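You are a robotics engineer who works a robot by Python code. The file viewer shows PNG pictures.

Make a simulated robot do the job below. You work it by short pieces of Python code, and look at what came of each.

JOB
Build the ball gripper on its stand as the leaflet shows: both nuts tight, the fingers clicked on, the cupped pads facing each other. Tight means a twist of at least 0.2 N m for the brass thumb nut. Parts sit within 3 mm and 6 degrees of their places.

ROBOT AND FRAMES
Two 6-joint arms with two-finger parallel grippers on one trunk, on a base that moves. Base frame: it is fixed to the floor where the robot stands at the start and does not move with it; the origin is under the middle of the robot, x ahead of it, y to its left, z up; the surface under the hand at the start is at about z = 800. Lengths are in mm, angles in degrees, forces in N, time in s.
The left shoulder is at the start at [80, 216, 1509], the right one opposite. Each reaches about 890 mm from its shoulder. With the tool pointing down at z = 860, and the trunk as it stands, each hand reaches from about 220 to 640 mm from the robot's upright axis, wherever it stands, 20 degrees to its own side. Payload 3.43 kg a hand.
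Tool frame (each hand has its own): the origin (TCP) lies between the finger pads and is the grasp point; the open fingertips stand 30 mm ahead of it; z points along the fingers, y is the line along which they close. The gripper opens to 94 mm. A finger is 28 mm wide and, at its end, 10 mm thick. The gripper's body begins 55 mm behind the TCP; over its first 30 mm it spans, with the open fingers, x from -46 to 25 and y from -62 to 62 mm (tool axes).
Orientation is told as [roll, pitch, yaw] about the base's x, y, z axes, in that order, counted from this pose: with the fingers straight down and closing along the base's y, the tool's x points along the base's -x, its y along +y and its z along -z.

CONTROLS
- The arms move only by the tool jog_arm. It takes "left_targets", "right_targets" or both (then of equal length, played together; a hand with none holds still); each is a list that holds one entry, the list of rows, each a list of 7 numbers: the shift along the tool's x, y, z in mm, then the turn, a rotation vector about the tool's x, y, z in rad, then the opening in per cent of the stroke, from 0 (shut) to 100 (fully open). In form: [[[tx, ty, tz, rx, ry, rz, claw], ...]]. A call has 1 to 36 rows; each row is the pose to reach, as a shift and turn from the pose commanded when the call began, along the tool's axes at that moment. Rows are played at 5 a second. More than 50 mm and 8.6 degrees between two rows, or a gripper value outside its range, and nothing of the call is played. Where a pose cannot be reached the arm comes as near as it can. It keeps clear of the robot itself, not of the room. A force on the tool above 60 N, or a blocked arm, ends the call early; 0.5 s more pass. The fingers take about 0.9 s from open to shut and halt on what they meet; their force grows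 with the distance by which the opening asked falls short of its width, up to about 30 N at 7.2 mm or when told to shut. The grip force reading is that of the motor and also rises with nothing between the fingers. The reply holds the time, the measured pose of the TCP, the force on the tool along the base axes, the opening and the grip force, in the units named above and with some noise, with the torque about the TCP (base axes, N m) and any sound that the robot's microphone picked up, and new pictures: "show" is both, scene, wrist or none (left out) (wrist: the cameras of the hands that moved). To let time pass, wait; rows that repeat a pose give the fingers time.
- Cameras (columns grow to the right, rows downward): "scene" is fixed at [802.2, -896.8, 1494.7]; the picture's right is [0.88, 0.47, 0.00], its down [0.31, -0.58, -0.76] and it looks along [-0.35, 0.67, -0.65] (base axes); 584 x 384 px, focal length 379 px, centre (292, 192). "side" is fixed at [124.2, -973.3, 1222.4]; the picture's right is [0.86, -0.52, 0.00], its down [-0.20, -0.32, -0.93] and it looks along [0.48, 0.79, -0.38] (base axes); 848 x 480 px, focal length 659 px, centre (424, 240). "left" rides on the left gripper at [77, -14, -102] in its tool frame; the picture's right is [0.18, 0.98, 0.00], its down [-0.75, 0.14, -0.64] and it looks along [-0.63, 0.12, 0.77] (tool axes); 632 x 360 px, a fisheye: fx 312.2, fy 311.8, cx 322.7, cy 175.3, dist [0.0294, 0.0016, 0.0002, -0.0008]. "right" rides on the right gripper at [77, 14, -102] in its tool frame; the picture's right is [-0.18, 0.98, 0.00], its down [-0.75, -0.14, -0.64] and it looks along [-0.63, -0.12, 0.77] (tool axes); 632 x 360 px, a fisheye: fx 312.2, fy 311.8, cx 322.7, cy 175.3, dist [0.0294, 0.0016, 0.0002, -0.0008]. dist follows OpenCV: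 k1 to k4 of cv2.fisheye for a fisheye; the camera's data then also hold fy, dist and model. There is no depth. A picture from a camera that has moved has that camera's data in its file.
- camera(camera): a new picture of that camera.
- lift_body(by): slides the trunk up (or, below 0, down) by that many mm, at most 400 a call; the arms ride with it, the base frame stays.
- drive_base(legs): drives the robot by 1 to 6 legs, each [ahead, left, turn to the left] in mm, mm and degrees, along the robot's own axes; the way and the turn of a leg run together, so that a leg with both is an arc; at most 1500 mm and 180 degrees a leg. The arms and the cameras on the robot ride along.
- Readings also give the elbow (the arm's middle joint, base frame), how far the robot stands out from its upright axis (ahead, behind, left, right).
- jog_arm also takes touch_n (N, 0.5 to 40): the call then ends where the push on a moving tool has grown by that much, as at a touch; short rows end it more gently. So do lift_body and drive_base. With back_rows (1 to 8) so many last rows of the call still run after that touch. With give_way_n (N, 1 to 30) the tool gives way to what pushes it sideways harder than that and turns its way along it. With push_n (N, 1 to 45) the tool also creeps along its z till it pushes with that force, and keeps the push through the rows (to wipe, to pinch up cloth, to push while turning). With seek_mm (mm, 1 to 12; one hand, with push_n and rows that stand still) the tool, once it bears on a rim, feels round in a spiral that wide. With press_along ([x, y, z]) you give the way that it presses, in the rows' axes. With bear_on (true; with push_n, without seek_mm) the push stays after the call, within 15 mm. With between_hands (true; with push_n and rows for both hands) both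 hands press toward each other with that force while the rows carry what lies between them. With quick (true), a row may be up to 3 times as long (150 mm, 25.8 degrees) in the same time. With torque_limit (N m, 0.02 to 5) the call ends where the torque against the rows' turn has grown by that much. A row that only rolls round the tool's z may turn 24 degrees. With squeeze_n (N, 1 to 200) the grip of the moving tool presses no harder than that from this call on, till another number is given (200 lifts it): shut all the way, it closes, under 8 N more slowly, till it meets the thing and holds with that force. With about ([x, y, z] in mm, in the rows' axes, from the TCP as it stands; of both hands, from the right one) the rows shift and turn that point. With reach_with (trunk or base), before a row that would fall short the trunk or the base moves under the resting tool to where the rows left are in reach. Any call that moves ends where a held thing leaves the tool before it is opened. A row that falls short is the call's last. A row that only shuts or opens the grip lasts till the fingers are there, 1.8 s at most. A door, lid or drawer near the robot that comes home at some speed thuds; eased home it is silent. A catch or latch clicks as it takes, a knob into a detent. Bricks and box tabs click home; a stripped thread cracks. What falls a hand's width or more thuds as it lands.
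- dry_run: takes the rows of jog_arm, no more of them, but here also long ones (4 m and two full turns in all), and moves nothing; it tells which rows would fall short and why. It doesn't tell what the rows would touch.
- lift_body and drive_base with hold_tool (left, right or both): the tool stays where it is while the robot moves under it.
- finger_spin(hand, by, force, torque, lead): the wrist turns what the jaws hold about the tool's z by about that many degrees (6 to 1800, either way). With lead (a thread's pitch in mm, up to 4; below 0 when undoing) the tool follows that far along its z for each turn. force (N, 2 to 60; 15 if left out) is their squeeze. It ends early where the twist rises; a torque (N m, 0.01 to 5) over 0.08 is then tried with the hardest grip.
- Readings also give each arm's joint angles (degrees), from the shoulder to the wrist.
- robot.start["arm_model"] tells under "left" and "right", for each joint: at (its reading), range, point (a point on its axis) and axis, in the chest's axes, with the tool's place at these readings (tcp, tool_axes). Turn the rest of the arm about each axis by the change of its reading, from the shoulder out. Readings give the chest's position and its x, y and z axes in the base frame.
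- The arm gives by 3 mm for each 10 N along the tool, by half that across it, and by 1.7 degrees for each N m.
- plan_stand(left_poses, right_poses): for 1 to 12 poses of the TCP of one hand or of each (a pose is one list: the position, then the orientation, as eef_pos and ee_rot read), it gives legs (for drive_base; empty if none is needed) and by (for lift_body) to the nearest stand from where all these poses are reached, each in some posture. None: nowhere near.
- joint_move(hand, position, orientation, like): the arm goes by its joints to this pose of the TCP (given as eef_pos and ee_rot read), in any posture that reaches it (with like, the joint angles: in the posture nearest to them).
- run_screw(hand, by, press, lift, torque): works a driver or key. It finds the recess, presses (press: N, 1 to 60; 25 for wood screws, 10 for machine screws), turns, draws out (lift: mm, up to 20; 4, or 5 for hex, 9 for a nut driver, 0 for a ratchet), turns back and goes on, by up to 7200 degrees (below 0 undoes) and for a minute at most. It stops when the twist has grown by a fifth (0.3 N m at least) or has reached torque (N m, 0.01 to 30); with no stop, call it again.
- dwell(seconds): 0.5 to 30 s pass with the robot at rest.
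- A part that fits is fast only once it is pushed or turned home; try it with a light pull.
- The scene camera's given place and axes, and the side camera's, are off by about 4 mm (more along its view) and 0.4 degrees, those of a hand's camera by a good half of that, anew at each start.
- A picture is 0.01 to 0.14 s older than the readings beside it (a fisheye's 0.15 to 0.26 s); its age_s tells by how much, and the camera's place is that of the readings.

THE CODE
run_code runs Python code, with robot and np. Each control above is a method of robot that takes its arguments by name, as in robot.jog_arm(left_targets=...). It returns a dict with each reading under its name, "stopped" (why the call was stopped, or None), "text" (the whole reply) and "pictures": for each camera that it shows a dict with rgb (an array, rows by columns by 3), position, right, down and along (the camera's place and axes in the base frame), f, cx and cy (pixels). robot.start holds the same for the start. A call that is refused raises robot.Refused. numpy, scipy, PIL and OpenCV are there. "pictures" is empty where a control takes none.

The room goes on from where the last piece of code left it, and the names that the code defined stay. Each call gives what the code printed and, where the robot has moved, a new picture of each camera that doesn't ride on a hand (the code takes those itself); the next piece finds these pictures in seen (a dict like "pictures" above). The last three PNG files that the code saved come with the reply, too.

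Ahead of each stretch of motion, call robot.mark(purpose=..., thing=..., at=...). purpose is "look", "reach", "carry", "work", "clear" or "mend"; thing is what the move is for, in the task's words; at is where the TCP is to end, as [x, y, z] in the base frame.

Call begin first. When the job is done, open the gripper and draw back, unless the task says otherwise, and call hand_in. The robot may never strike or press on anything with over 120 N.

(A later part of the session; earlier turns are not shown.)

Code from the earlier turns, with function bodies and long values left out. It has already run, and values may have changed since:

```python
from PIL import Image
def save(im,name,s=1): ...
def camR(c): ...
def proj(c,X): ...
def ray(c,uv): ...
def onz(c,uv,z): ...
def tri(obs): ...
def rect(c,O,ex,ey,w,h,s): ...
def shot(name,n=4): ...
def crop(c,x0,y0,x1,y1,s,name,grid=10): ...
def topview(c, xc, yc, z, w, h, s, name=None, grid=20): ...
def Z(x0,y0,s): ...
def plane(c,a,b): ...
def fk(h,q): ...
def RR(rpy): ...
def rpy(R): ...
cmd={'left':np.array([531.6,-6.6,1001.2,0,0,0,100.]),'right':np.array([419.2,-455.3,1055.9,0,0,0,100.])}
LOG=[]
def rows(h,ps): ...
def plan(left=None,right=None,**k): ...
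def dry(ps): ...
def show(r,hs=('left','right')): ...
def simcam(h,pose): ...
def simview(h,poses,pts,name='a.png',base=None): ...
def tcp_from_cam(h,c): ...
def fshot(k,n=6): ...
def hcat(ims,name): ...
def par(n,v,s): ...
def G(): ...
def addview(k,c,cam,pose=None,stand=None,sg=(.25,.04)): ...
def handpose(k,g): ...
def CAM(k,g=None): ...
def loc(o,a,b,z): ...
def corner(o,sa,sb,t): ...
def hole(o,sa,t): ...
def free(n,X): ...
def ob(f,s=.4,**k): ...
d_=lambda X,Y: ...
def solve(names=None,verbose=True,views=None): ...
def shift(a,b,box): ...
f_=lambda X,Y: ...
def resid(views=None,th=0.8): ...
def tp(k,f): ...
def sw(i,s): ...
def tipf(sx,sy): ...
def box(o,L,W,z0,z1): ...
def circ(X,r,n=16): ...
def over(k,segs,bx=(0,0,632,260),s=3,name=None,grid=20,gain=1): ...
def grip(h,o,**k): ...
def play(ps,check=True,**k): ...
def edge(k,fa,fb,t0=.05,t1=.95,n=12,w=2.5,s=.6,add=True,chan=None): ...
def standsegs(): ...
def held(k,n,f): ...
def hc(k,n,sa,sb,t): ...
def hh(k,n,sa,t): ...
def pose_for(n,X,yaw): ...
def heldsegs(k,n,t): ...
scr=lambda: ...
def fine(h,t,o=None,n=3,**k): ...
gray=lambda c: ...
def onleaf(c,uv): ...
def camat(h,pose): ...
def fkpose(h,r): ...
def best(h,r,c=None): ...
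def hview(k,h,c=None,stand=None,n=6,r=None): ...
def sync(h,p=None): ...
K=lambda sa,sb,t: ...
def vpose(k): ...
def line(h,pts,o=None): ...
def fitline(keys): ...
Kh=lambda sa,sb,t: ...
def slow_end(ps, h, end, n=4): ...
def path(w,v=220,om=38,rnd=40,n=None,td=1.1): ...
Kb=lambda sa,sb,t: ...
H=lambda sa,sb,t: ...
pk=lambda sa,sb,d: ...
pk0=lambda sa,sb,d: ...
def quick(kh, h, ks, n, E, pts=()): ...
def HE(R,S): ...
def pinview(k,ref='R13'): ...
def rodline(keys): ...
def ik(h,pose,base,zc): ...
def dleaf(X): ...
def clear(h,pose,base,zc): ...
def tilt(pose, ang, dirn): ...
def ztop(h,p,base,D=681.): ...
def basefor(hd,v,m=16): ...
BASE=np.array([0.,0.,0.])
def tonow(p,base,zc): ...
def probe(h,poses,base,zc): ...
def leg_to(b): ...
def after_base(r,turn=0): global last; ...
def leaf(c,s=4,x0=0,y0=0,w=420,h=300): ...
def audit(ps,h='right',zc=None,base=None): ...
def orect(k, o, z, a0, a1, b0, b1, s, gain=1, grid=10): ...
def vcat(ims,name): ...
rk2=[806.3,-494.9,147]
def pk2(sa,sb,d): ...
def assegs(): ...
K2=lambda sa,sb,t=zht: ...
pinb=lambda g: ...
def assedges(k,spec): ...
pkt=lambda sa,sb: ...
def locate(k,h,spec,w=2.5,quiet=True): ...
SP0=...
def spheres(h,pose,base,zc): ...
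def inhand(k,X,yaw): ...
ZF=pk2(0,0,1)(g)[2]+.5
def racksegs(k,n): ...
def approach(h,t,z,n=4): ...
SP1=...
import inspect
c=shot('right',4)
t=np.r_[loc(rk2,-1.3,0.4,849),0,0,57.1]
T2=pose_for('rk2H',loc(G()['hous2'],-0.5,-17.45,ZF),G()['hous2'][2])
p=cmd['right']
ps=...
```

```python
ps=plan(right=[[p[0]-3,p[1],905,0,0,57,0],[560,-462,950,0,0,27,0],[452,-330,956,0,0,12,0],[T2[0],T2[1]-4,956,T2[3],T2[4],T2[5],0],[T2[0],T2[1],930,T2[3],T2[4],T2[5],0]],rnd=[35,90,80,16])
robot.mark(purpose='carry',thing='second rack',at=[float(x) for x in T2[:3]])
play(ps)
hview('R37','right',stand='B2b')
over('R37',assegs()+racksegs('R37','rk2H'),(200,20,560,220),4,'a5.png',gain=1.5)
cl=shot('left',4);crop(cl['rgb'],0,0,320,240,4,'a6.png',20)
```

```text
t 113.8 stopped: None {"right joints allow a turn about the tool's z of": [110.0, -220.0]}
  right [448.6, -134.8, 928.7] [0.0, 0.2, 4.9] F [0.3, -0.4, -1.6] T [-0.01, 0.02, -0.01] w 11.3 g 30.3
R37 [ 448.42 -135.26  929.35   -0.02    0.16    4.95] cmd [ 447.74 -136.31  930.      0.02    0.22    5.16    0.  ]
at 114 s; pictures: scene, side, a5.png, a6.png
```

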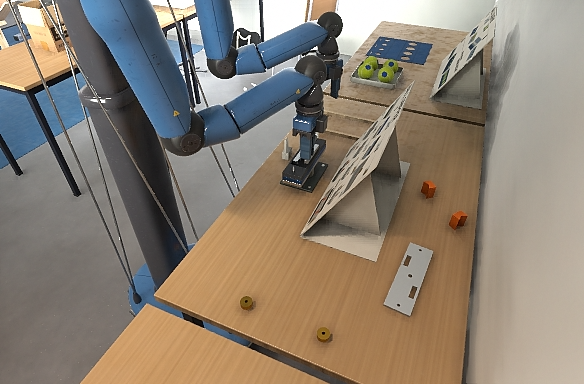

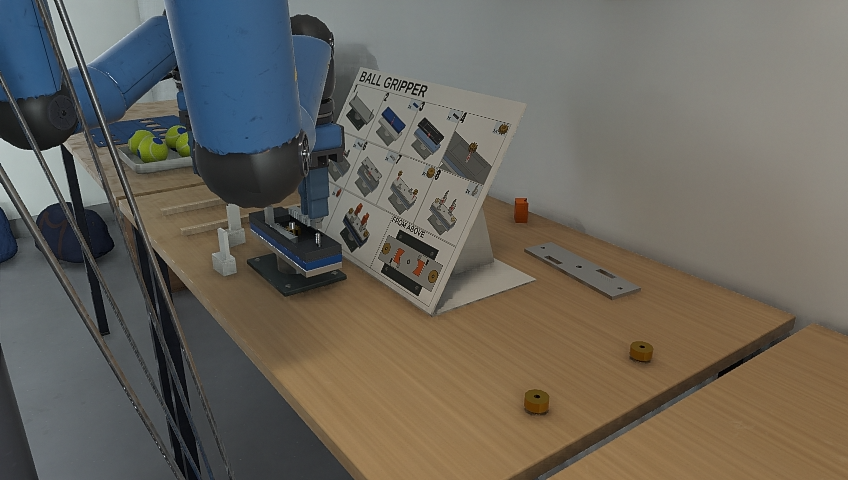

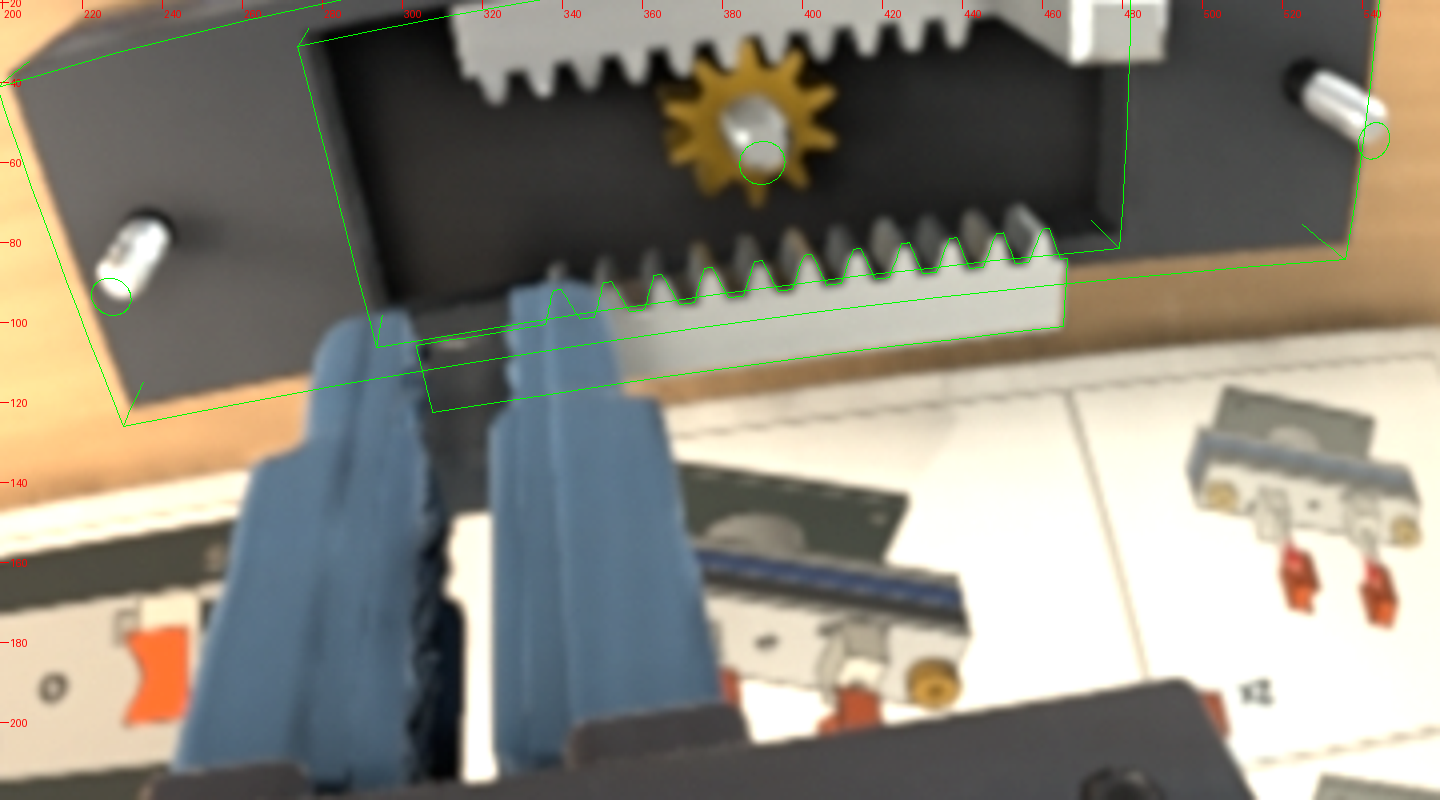

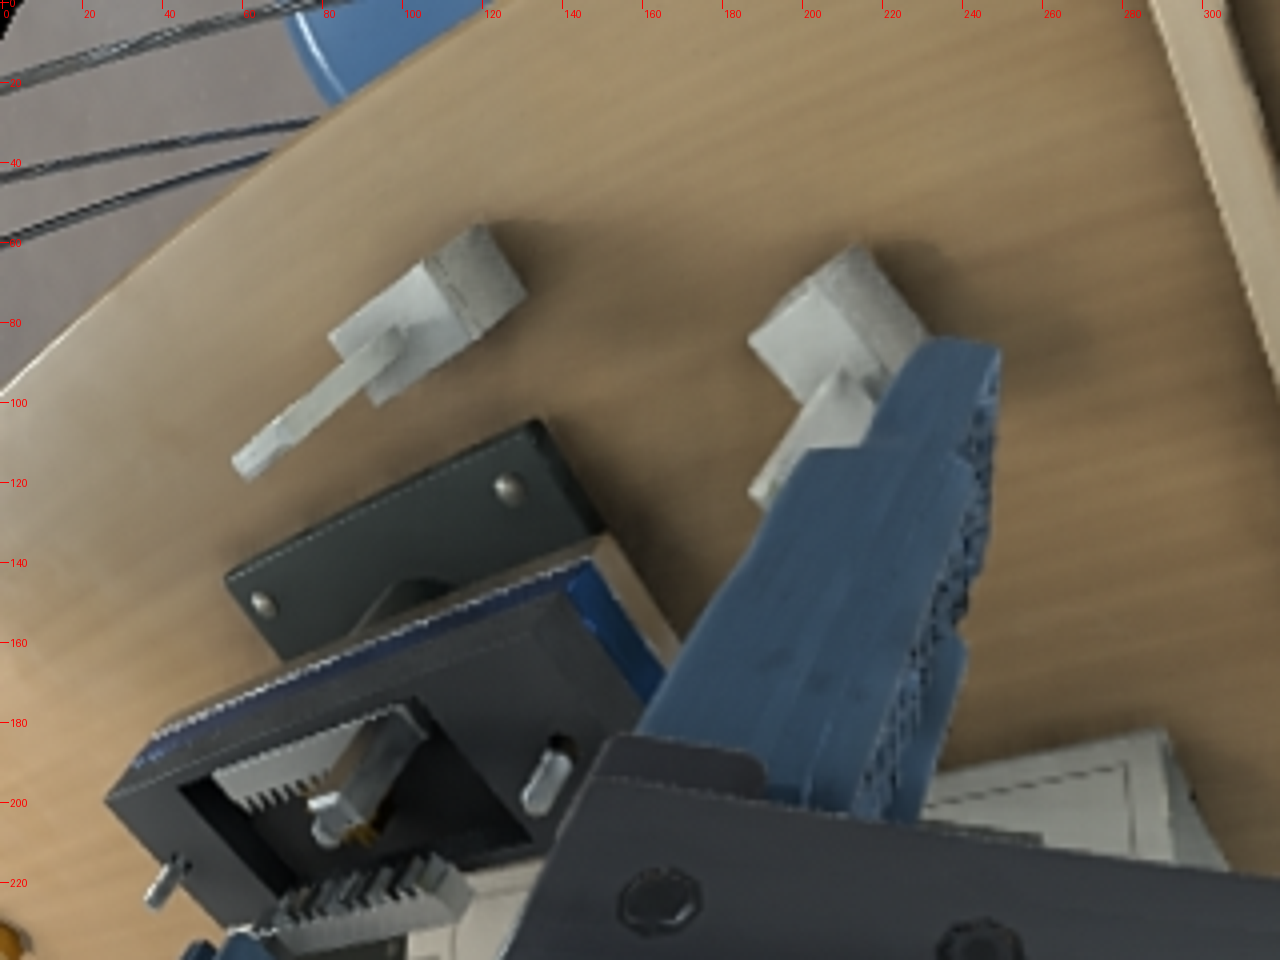

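```python
SP2=[(K2,(-1,-1),(1,-1),.02,.17,6),(K2,(-1,-1),(1,-1),.75,.98,7),(K2,(-1,1),(-1,-1),.05,.95,10),(K2,(1,1),(1,-1),.3,.5,3),(K2,(1,1),(1,-1),.72,.95,3)]
locate('R38','right',SP2,w=5,quiet=False)
over('R38',assegs()+racksegs('R38','rk2H'),(180,0,570,140),3.6 if 0 else 4,'a7.png',gain=1.5)
orect('R38',G()['hous2'],870,-65,65,-35,35,9,1.8).save('a8.png')
```

```text
R38 [ 448.42 -135.26  929.35   -0.02    0.16    4.95] cmd [ 447.74 -136.31  930.      0.02    0.22    5.16    0.  ]
R38 edge [-0.3 -0.2 -0.1  0.   0. ] 5
R38 edge [-0.3 -0.3 -0.3 -0.2 -0.3 -0.3 -0.4] 7
R38 edge [-0.4 -0.3 -0.4 -0.4 -0.4 -0.4 -0.4 -0.3 -0.3 -0.3] 10
R38 edge [0.1 0.1 0.1] 3
R38 edge [0.1 0.  0. ] 3
vR38 [ 1.6  -1.06  1.8  -0.   -0.02 -0.02] +- [0.15 0.13 0.18 0.04 0.04 0.04]
{'R38': 0.29}
  located [ 450.2  -136.42  930.61   -0.03    0.14    5.1 ]
at 114 s; pictures: a7.png, a8.png
```

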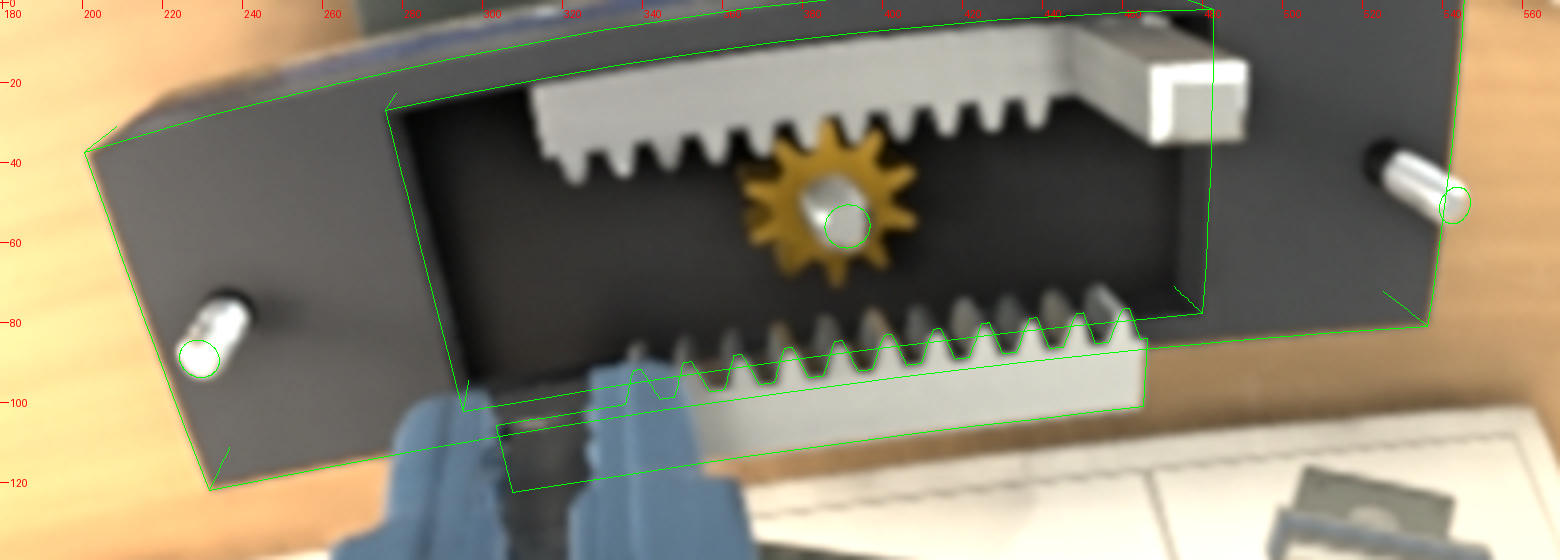

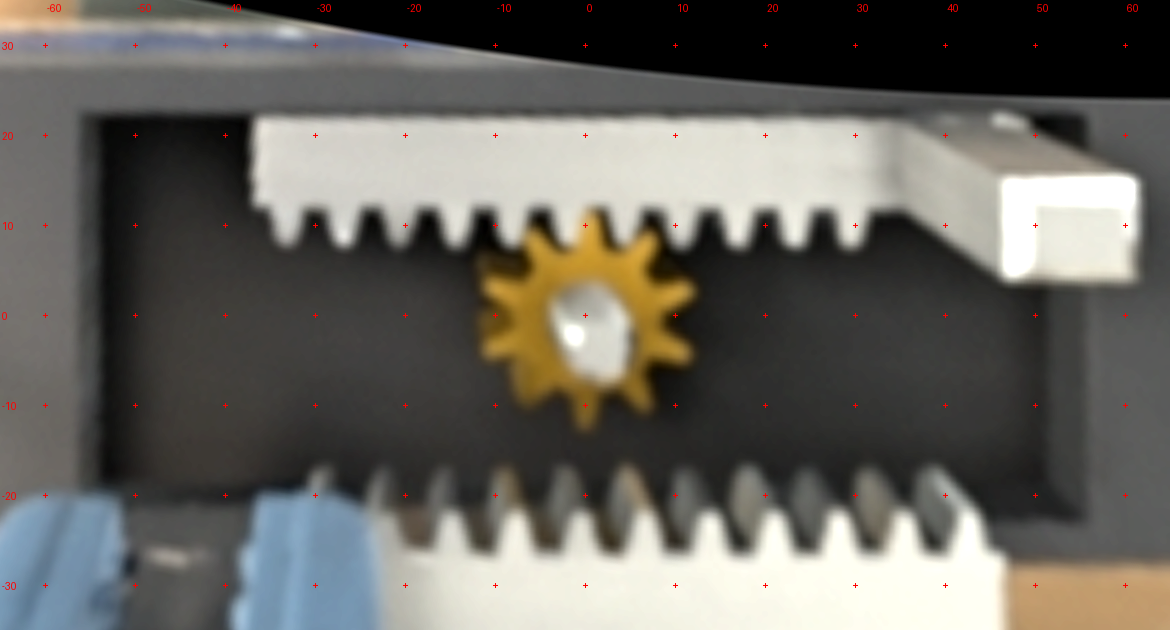

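```python
T2=pose_for('rk2H',loc(G()['hous2'],0.0,-17.6,ZF),G()['hous2'][2]-.1);print(T2)
approach('right',T2,921.5)
locate('R39','right',SP2,w=5)
over('R39',assegs()+racksegs('R39','rk2H'),(260,0,500,130),6,'a9.png',gain=1.5)
```

```text
[ 447.78 -135.8   907.71    0.02    0.22    5.06]
t 114.9 stopped: None {"right joints allow a turn about the tool's z of": [110.0, -220.0]}
  right [446.7, -136.3, 919.6] [0.1, 0.1, 5.0] F [0.7, -0.3, -0.3] T [-0.04, 0.03, 0.0] w 11.3 g 30.1
R39 [ 446.26 -135.5   920.96    0.1     0.1     4.94] cmd [ 447.78 -135.8   921.5     0.02    0.22    5.06    0.  ]
vR39 [ 0.88  0.38 -0.    0.   -0.01 -0.01] +- [0.15 0.12 0.16 0.04 0.04 0.04]
{'R39': 0.15}
  located [ 447.33 -135.22  920.42    0.1     0.09    5.1 ]
at 115 s; pictures: scene, side, a9.png
```

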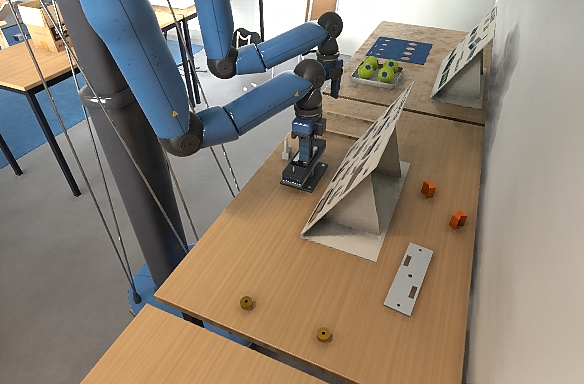

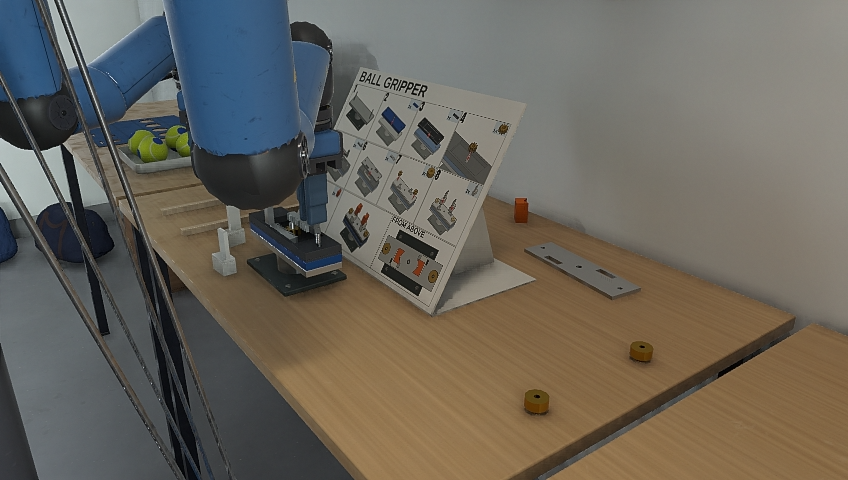

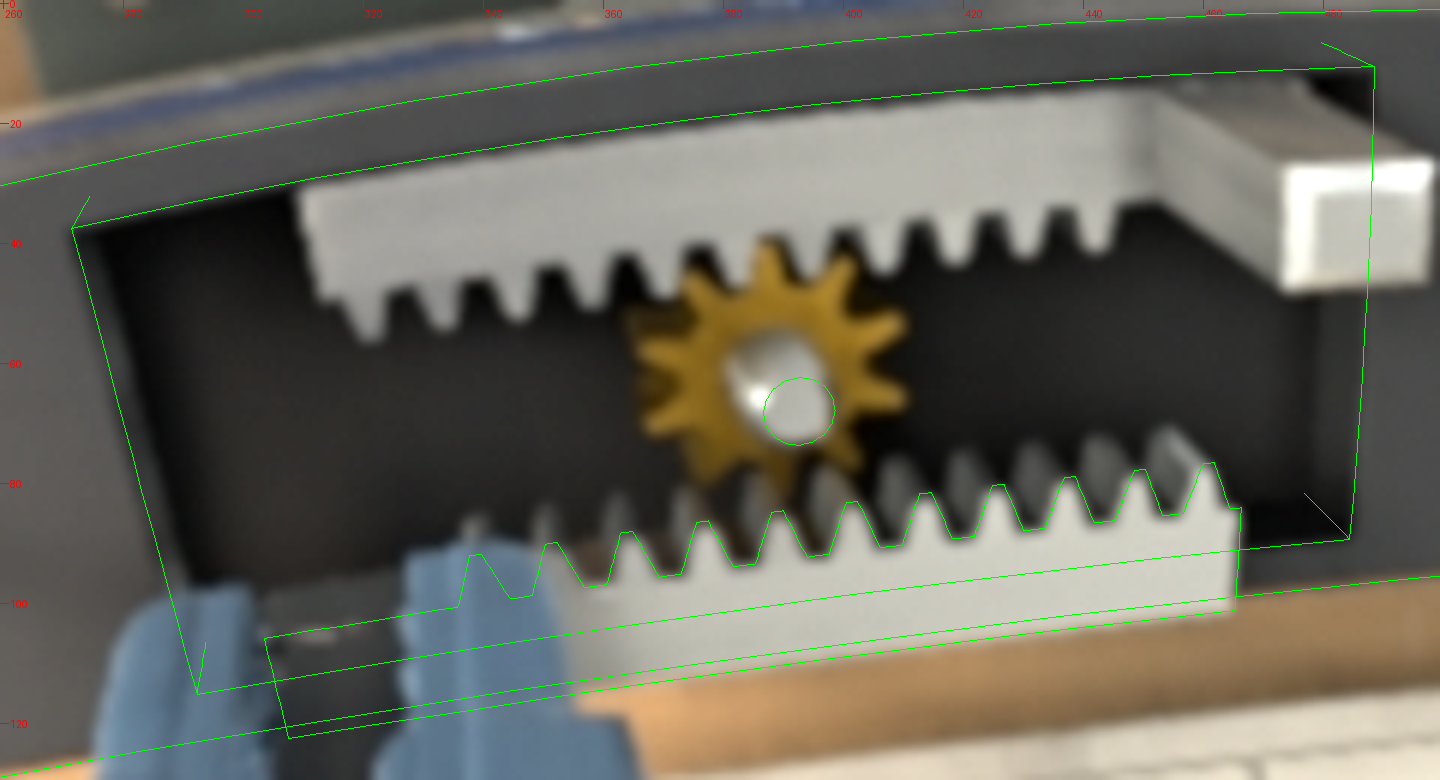

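```python
tt=T2.copy();tt[0]-=0.1
r=play(line('right',[np.r_[tt[:2],z,tt[3:]] for z in (919.6,918.2,916,913.5,911,909,907.5,906.5)]),touch_n=3.5)
locate('R40','right',SP2,w=5)
over('R40',assegs()+racksegs('R40','rk2H'),(260,0,500,130),6,'a10.png',gain=1.5)
```

```text
t 117.0 stopped: stopped in row 8 (right hand): the force on the tool changed by as much as was asked; the commanded pose now lies on the row's line, as far along as the tool got {"right joints allow a turn about the tool's z of": [110.0, -220.0], 'stopped in row 8 (right hand)': "the force on the tool changed by as much as was asked; the commanded pose now lies on the row's line, as far along as the tool got"}
  right [446.5, -135.9, 910.9] [0.1, 0.2, 5.0] F [0.3, 0.3, 0.1] T [-0.03, 0.01, -0.02] w 11.3 g 30.5
R40 [ 446.17 -134.88  910.37    0.1     0.19    5.02] cmd [ 446.5 -135.9  910.9    0.1    0.2    5.     0. ]
vR40 [ 0.42 -0.28  0.31 -0.01 -0.    0.  ] +- [0.15 0.12 0.15 0.04 0.04 0.04]
{'R40': 0.1}
  located [ 446.77 -135.27  910.15    0.09    0.19    5.19]
at 117 s; pictures: scene, side, a10.png
```

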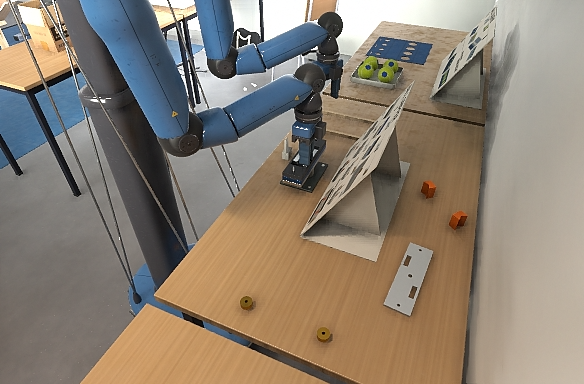

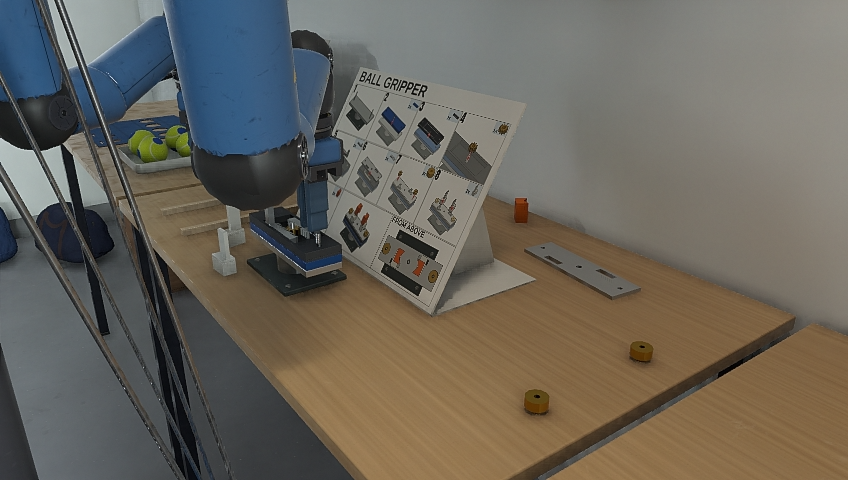

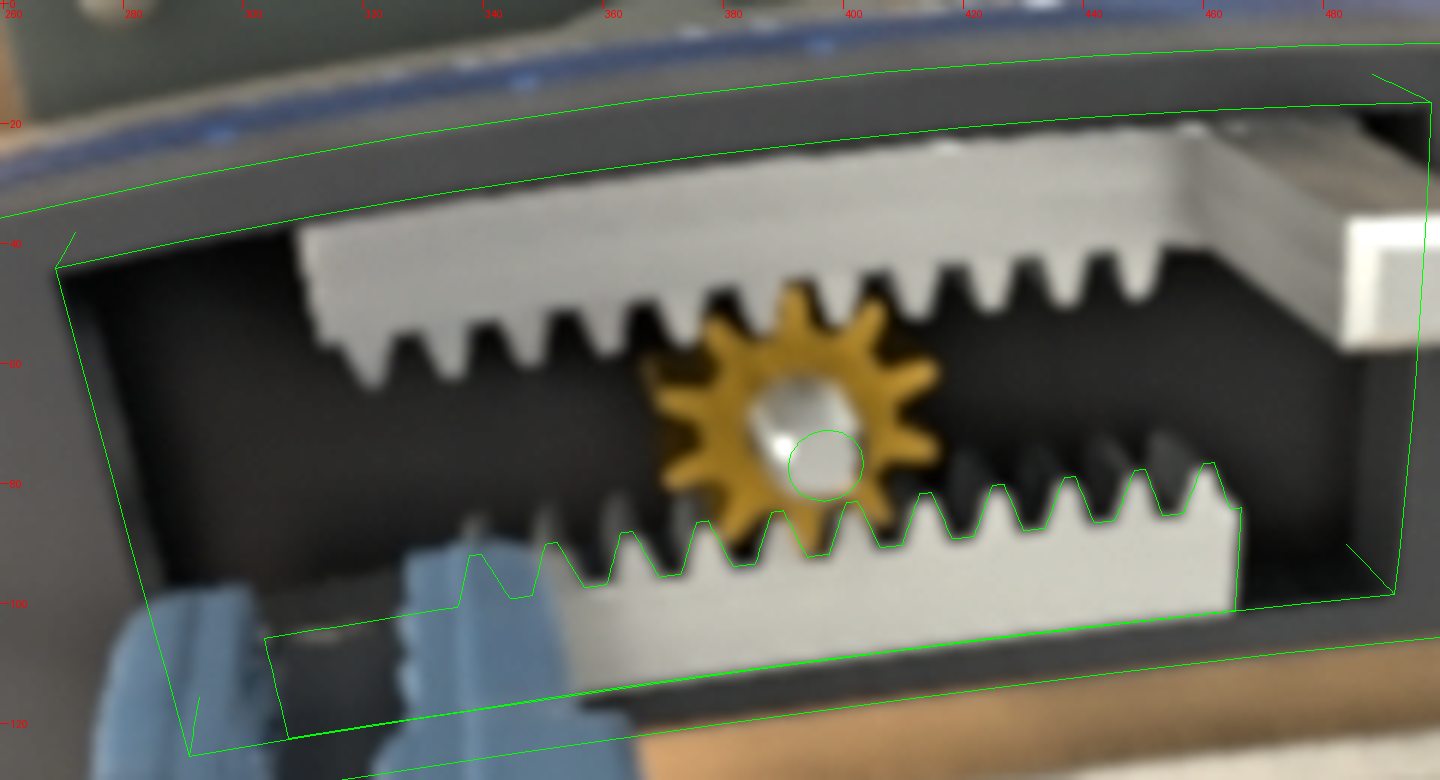

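```python
for l in LOG[:32]: print(l[0]['right'], l[1].get('clock'), (l[1]['stopped'] or '')[:20],l[1].get('right_wrist_force'))
print({k:v for k,v in G().items() if not k.startswith('v')})
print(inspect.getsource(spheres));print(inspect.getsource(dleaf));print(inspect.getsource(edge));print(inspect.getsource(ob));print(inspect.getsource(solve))
```

```text
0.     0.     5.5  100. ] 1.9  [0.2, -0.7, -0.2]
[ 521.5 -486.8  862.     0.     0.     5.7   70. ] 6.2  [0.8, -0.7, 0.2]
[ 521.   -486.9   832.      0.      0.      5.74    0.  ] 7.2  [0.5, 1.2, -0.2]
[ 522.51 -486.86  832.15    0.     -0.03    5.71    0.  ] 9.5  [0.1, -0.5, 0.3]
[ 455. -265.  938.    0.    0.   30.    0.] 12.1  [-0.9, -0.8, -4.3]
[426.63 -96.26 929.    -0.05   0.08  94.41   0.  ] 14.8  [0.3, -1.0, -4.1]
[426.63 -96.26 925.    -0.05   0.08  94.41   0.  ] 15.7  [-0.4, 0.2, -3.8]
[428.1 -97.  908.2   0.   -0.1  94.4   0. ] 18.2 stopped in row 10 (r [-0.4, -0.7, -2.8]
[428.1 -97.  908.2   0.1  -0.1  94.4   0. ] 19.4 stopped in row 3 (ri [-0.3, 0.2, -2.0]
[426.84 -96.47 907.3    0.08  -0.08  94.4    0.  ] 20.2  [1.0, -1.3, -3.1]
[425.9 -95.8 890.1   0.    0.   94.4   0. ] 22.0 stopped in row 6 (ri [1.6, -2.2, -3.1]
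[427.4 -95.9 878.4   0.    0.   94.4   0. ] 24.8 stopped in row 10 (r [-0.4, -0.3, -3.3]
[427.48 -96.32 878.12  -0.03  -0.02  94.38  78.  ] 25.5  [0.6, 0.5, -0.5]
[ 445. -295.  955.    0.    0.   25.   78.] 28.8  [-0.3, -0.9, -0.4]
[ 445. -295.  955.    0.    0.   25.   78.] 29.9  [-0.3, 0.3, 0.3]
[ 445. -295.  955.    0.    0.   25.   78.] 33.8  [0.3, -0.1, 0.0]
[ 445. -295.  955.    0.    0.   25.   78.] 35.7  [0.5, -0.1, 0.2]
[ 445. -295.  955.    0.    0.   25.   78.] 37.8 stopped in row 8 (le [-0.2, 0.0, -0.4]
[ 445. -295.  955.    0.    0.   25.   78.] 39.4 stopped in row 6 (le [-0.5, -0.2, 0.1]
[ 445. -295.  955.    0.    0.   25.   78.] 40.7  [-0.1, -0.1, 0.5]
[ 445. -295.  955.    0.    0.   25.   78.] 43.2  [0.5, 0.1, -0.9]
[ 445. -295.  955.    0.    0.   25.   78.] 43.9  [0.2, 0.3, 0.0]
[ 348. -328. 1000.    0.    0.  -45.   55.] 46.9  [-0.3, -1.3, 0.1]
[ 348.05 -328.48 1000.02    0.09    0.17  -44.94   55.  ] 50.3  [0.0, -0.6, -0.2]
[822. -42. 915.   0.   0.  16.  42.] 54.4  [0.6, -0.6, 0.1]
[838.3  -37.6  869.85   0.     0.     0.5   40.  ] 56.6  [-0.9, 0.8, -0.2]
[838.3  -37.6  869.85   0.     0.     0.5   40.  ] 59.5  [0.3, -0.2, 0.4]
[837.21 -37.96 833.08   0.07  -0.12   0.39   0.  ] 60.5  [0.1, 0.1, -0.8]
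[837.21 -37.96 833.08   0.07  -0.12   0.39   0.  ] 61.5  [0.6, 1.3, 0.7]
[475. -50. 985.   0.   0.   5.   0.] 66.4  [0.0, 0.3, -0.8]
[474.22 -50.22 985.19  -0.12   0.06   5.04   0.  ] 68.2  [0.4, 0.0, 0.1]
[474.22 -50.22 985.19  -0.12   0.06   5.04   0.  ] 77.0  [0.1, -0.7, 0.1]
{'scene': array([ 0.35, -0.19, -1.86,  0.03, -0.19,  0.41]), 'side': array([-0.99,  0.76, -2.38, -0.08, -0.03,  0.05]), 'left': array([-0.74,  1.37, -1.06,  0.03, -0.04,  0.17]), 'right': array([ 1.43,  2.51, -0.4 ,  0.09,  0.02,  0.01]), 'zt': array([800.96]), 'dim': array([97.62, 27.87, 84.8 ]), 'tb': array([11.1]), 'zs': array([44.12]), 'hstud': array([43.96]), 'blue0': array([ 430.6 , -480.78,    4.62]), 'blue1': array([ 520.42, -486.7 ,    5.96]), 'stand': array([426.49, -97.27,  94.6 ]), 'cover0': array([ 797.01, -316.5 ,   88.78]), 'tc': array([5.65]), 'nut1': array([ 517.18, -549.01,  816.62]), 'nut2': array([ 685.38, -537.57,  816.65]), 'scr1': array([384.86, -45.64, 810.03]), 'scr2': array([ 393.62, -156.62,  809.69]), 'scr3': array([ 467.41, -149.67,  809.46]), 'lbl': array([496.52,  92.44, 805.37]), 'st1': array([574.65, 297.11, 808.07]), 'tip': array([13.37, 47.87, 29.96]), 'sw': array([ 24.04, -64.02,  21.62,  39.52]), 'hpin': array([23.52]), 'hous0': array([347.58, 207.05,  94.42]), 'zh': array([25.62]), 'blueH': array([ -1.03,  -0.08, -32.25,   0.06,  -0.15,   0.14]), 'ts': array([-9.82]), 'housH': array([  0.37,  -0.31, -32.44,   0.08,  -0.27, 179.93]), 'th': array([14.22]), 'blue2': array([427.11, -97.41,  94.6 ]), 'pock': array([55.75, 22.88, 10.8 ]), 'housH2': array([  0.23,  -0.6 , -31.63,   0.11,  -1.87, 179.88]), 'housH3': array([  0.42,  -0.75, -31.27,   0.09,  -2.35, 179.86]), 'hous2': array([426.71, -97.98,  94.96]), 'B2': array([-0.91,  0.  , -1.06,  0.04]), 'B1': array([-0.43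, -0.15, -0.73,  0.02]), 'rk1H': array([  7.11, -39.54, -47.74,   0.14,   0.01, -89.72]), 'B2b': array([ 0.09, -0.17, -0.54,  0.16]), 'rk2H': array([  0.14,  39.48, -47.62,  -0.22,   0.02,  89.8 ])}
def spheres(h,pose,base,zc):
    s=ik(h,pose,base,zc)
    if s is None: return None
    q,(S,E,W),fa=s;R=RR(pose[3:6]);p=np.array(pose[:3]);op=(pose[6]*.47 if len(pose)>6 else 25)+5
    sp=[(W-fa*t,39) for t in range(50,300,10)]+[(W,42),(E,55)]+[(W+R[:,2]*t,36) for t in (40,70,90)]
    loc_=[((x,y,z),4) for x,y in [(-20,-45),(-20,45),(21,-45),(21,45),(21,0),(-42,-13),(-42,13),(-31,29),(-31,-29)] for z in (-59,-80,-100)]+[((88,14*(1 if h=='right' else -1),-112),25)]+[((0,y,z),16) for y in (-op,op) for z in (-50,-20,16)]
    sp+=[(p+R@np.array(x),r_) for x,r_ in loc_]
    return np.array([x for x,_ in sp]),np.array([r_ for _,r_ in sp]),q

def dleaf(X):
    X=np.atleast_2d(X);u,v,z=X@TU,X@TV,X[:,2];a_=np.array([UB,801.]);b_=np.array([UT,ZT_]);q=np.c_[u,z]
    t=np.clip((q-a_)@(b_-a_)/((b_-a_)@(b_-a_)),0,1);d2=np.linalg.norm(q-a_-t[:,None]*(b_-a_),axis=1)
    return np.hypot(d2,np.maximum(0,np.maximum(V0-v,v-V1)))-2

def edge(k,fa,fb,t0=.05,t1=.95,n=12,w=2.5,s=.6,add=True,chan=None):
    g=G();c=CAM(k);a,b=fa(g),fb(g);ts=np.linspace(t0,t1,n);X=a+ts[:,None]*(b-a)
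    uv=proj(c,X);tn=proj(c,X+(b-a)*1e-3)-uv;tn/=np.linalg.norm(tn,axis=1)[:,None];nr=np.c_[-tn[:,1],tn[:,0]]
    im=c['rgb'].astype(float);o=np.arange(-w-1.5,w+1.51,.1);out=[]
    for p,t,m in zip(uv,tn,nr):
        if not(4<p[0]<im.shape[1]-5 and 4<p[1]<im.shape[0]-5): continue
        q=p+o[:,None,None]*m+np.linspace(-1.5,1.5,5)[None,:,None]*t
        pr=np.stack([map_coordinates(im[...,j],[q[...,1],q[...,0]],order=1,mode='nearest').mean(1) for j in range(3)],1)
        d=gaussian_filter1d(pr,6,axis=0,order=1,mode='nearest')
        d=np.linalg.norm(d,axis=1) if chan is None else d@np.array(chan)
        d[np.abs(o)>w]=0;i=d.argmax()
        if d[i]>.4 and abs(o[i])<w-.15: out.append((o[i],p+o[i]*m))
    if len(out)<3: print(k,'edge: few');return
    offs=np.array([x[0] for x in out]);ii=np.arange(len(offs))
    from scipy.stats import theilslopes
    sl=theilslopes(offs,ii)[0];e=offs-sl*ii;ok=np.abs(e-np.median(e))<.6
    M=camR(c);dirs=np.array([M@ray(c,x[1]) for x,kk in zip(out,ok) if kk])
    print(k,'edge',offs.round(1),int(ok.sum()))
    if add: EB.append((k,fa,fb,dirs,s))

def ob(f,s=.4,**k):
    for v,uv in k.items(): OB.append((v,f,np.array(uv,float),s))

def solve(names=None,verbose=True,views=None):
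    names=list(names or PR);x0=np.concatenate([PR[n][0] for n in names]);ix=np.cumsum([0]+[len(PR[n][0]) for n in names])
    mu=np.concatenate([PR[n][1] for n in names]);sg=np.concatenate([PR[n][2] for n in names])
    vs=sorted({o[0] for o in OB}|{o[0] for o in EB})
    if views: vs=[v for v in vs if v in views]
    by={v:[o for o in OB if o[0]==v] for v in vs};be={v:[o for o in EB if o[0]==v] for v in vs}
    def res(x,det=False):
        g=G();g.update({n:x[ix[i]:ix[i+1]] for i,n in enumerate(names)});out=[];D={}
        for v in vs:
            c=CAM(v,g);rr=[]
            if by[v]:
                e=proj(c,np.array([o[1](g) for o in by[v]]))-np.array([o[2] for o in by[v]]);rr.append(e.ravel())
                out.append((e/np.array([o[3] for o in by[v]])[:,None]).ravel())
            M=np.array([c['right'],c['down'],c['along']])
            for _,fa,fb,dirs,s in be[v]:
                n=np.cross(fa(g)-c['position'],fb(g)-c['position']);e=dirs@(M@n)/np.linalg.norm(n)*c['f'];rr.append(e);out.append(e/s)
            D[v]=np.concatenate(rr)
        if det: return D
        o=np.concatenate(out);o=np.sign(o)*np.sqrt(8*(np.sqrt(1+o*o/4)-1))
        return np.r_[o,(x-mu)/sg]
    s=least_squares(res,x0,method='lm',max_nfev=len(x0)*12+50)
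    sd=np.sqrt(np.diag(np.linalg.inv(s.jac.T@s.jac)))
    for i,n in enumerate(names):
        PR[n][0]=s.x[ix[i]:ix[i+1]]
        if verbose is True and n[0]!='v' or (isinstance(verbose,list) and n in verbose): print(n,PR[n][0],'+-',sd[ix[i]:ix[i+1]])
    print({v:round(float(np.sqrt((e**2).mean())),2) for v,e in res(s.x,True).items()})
at 117 s; pictures: none, as the robot has not moved
```

```python
zc=last['chest position'][2];print(zc,BASE)
c0=G()['cover0']
for off in (0,-10,-15,-20,-25,-35):
    out=[]
    for z in (831.5,836,842,850,865,885):
        p=np.r_[loc(c0,off,0,z),0,0,88.8,75]
        c=clear('right',p,BASE,zc)
        out.append(None if c is None else (int(c[0]),int(c[1][2])))
    print(off,out,probe('right',[np.r_[loc(c0,off,0,831.5),0,0,88.8,75]],BASE,zc))
fs=fshot('scene');fd=fshot('side');addview('Sc9',fs,'scene');addview('Sd9',fd,'side')
g=G()
def coversegs(o,z,t=5):
    cs=[loc(o,a*97.6,b*27.87,z+t) for a,b in [(1,1),(1,-1),(-1,-1),(-1,1)]]
    S=[(cs[i],cs[(i+1)%4]) for i in range(4)]
    for a in (-84.8,0,84.8): S+=circ(loc(o,a,0,z+t),3.5)
    return S
hcat([over('Sc9',coversegs(c0,801),(370,230,450,330),7),over('Sd9',coversegs(c0,801),(515,220,650,320),7)],'a11.png')
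```

```text
1429.7 [ 111.   -281.2    18.02]
0 [None, None, (1, 24), (1, 30), (4, 37), (11, 44)] every row is in reach
-10 [None, (5, 21), (5, 27), (6, 32), (9, 39), (15, 46)] every row is in reach
-15 [None, (8, 23), (8, 28), (9, 33), (11, 40), (18, 46)] every row is in reach
-20 [(11, 20), (11, 25), (11, 29), (12, 34), (14, 40), (20, 47)] every row is in reach
-25 [(14, 22), (14, 26), (14, 30), (15, 35), (18, 41), (23, 47)] every row is in reach
-35 [(21, 25), (21, 29), (21, 32), (22, 36), (24, 42), (29, 48)] every row is in reach
at 117 s; pictures: scene, side, a11.png
```

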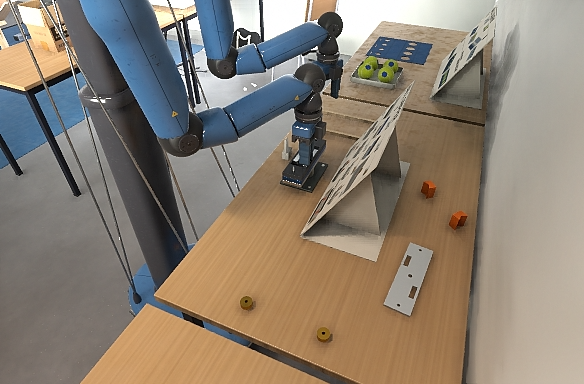

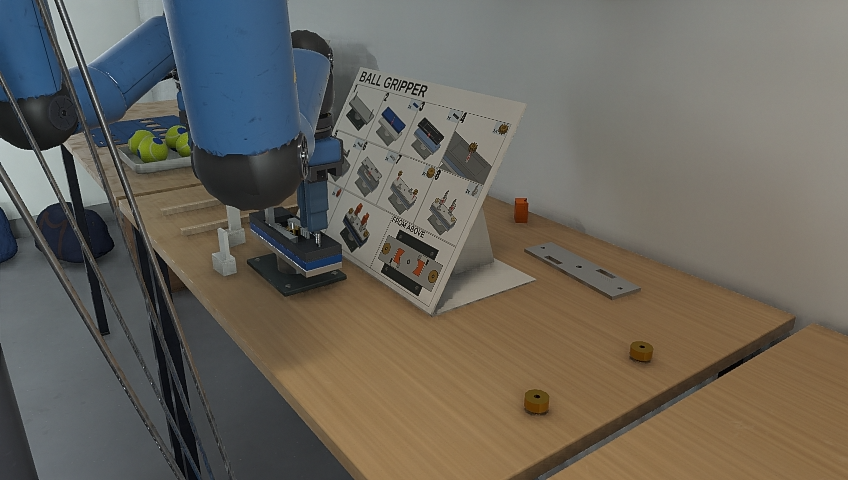

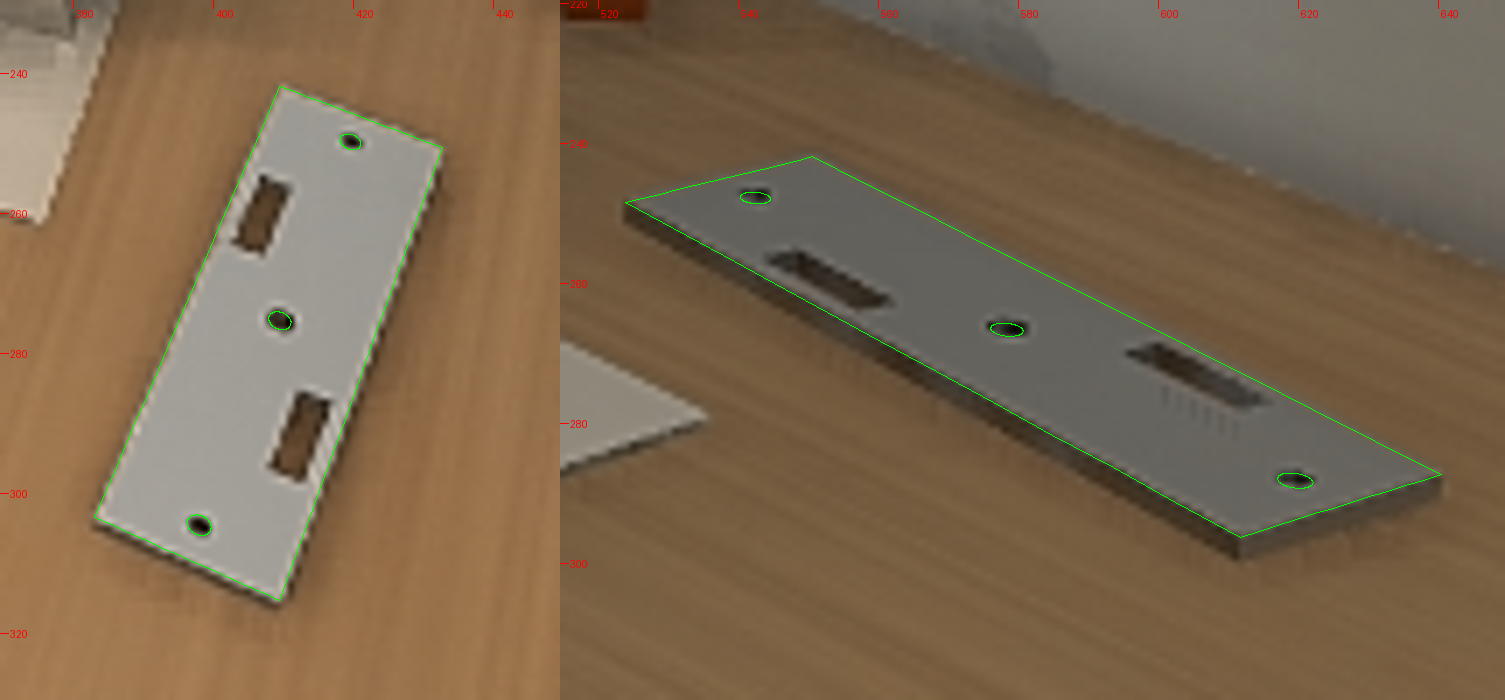

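```python
robot.mark(purpose='clear',thing='second rack',at=[447.,-136.,950.])
p=cmd['right'].copy();p[2]-=1.3;p[0]+=.3;p[6]=26
play({'right':np.array([p])},check=False)
locate('R41','right',SP2,w=4)
orect('R41',G()['hous2'],870,-65,65,-35,35,9,1.8).save('a12.png')
p=cmd['right'];gc=loc(c0,-27,0,852)
ps=plan(right=[[p[0],p[1],952,0,0,5,26],[455,-330,950,0,0,22,60],[560,-462,935,0,0,48,78],[770,-450,890,0,0,82,78],[gc[0],gc[1]-6,866,0,0,88.8,78],[gc[0],gc[1],848,0,0,88.8,78]],rnd=[20,80,90,60,10])
print(ps['right'].round(0));audit(ps)
```

```text
t 118.0 stopped: None {"right joints allow a turn about the tool's z of": [110.0, -220.0]}
  right [447.6, -134.6, 910.1] [0.0, 0.1, 5.0] F [1.0, -0.2, -0.4] T [0.0, 0.0, 0.01] w 24.1 g 0.1
R41 [ 446.42 -134.91  910.05    0.03    0.13    5.  ] cmd [ 447.07 -135.27  908.85    0.09    0.19    5.19   26.  ]
vR41 [ 0.22 -0.09 -0.07 -0.   -0.   -0.  ] +- [0.18 0.12 0.15 0.04 0.04 0.04]
{'R41': 0.09}
  located [ 446.82 -135.11  909.44    0.02    0.13    5.16]
[[ 447. -135.  913.    0.    0.    5.   26.]
 [ 447. -135.  935.    0.    0.    5.   26.]
 [ 448. -165.  952.    0.    0.    8.   31.]
 [ 450. -208.  951.    0.    0.   11.   39.]
 [ 452. -252.  951.    0.    0.   15.   46.]
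 [ 457. -295.  950.    0.    0.   19.   54.]
 [ 471. -336.  948.    0.    0.   25.   60.]
 [ 491. -374.  945.    0.    0.   31.   66.]
 [ 518. -408.  941.    0.    0.   37.   71.]
 [ 551. -435.  935.    0.    0.   45.   74.]
 [ 589. -451.  928.    0.    0.   52.   77.]
 [ 631. -457.  920.    0.    0.   59.   78.]
 [ 674. -456.  911.    0.    0.   66.   78.]
 [ 716. -453.  902.    0.    0.   73.   78.]
 [ 755. -440.  891.    0.    0.   80.   78.]
 [ 781. -408.  880.    0.    0.   85.   78.]
 [ 790. -373.  872.    0.    0.   87.   78.]
 [ 796. -350.  863.    0.    0.   89.   78.]
 [ 796. -345.  851.    0.    0.   89.   78.]
 [ 796. -344.  848.    0.    0.   89.   78.]
 [ 796. -343.  848.    0.    0.   89.   78.]]
21 [(89, 480, 100, -105), (100, 480, 104, -108), (108, 480, 110, -112), (108, 478, 116, -113), (107, 477, 121, -112), (102, 480, 125, -112), (95, 490, 126, -111), (97, 506, 125, -111), (90, 529, 122, -110), (89, 562, 117, -110), (90, 601, 110, -108), (91, 644, 102, -106), (93, 687, 92, -102), (103, 731, 81, -98), (92, 774, 68, -93), (66, 802, 57, -87), (39, 815, 49, -83), (22, 822, 41, -79), (17, 823, 36, -75), (16, 823, 34, -74), (16, 823, 34, -74)]
every row is in reach
at 118 s; pictures: scene, side, a12.png
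```

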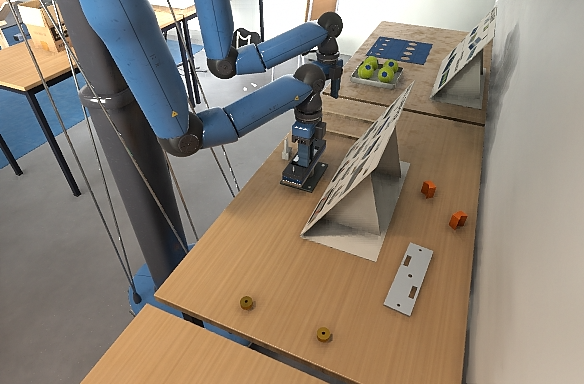

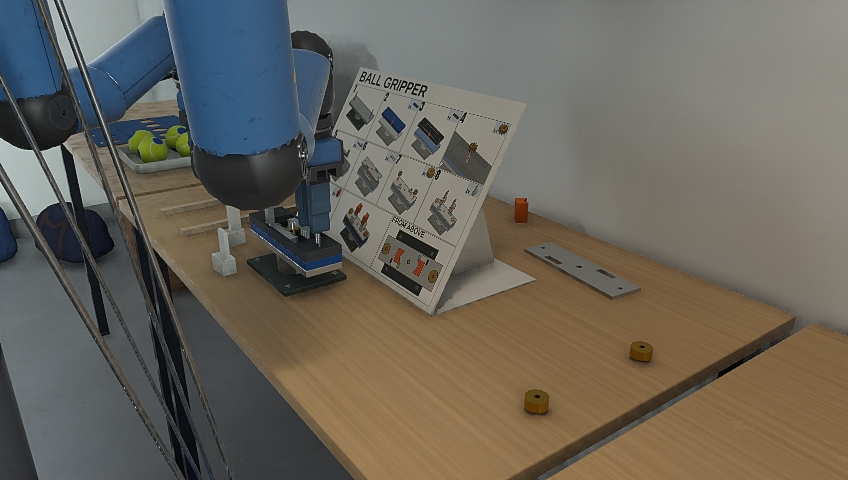

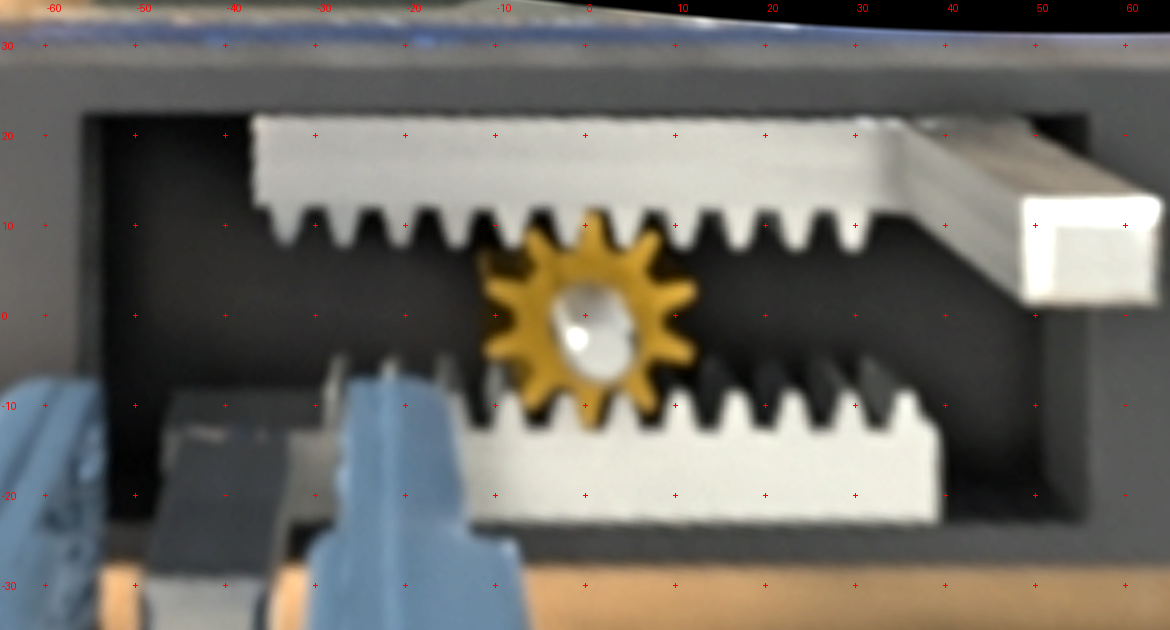

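```python
rows_=ps['right'].copy()
pre=np.array([[p[0],p[1],914,0,0,5.1,26],[p[0],p[1],931,0,0,5.1,26],[p[0],p[1]-6,947,0,0,5.5,27]])
ps={'right':np.vstack([pre,rows_[2:]])}
robot.mark(purpose='reach',thing='grey cover',at=[float(gc[0]),float(gc[1]),832.])
play(ps)
print(last['chest position'])
hview('R42','right',stand='B2b')
over('R42',coversegs(c0,801),(100,0,560,260),3,'a13.png')
hcat([crop(shot('scene',2)['rgb'],300,60,480,300,3,None,20),crop(shot('side',2)['rgb'],440,40,700,320,3,None,20)],'a14.png')
```

```text
t 122.6 stopped: None {"right joints allow a turn about the tool's z of": [240.0, -90.0]}
  right [794.9, -346.7, 847.9] [0.2, -0.2, 88.7] F [0.1, 0.2, 0.2] T [-0.02, -0.01, 0.0] w 73.2 g 0.1
[111.5, -281.4, 1429.8]
R42 [ 794.46 -346.08  847.45    0.16   -0.18   88.71] cmd [ 796.44 -343.49  848.      0.      0.     88.8    78.  ]
at 123 s; pictures: scene, side, a13.png, a14.png
```

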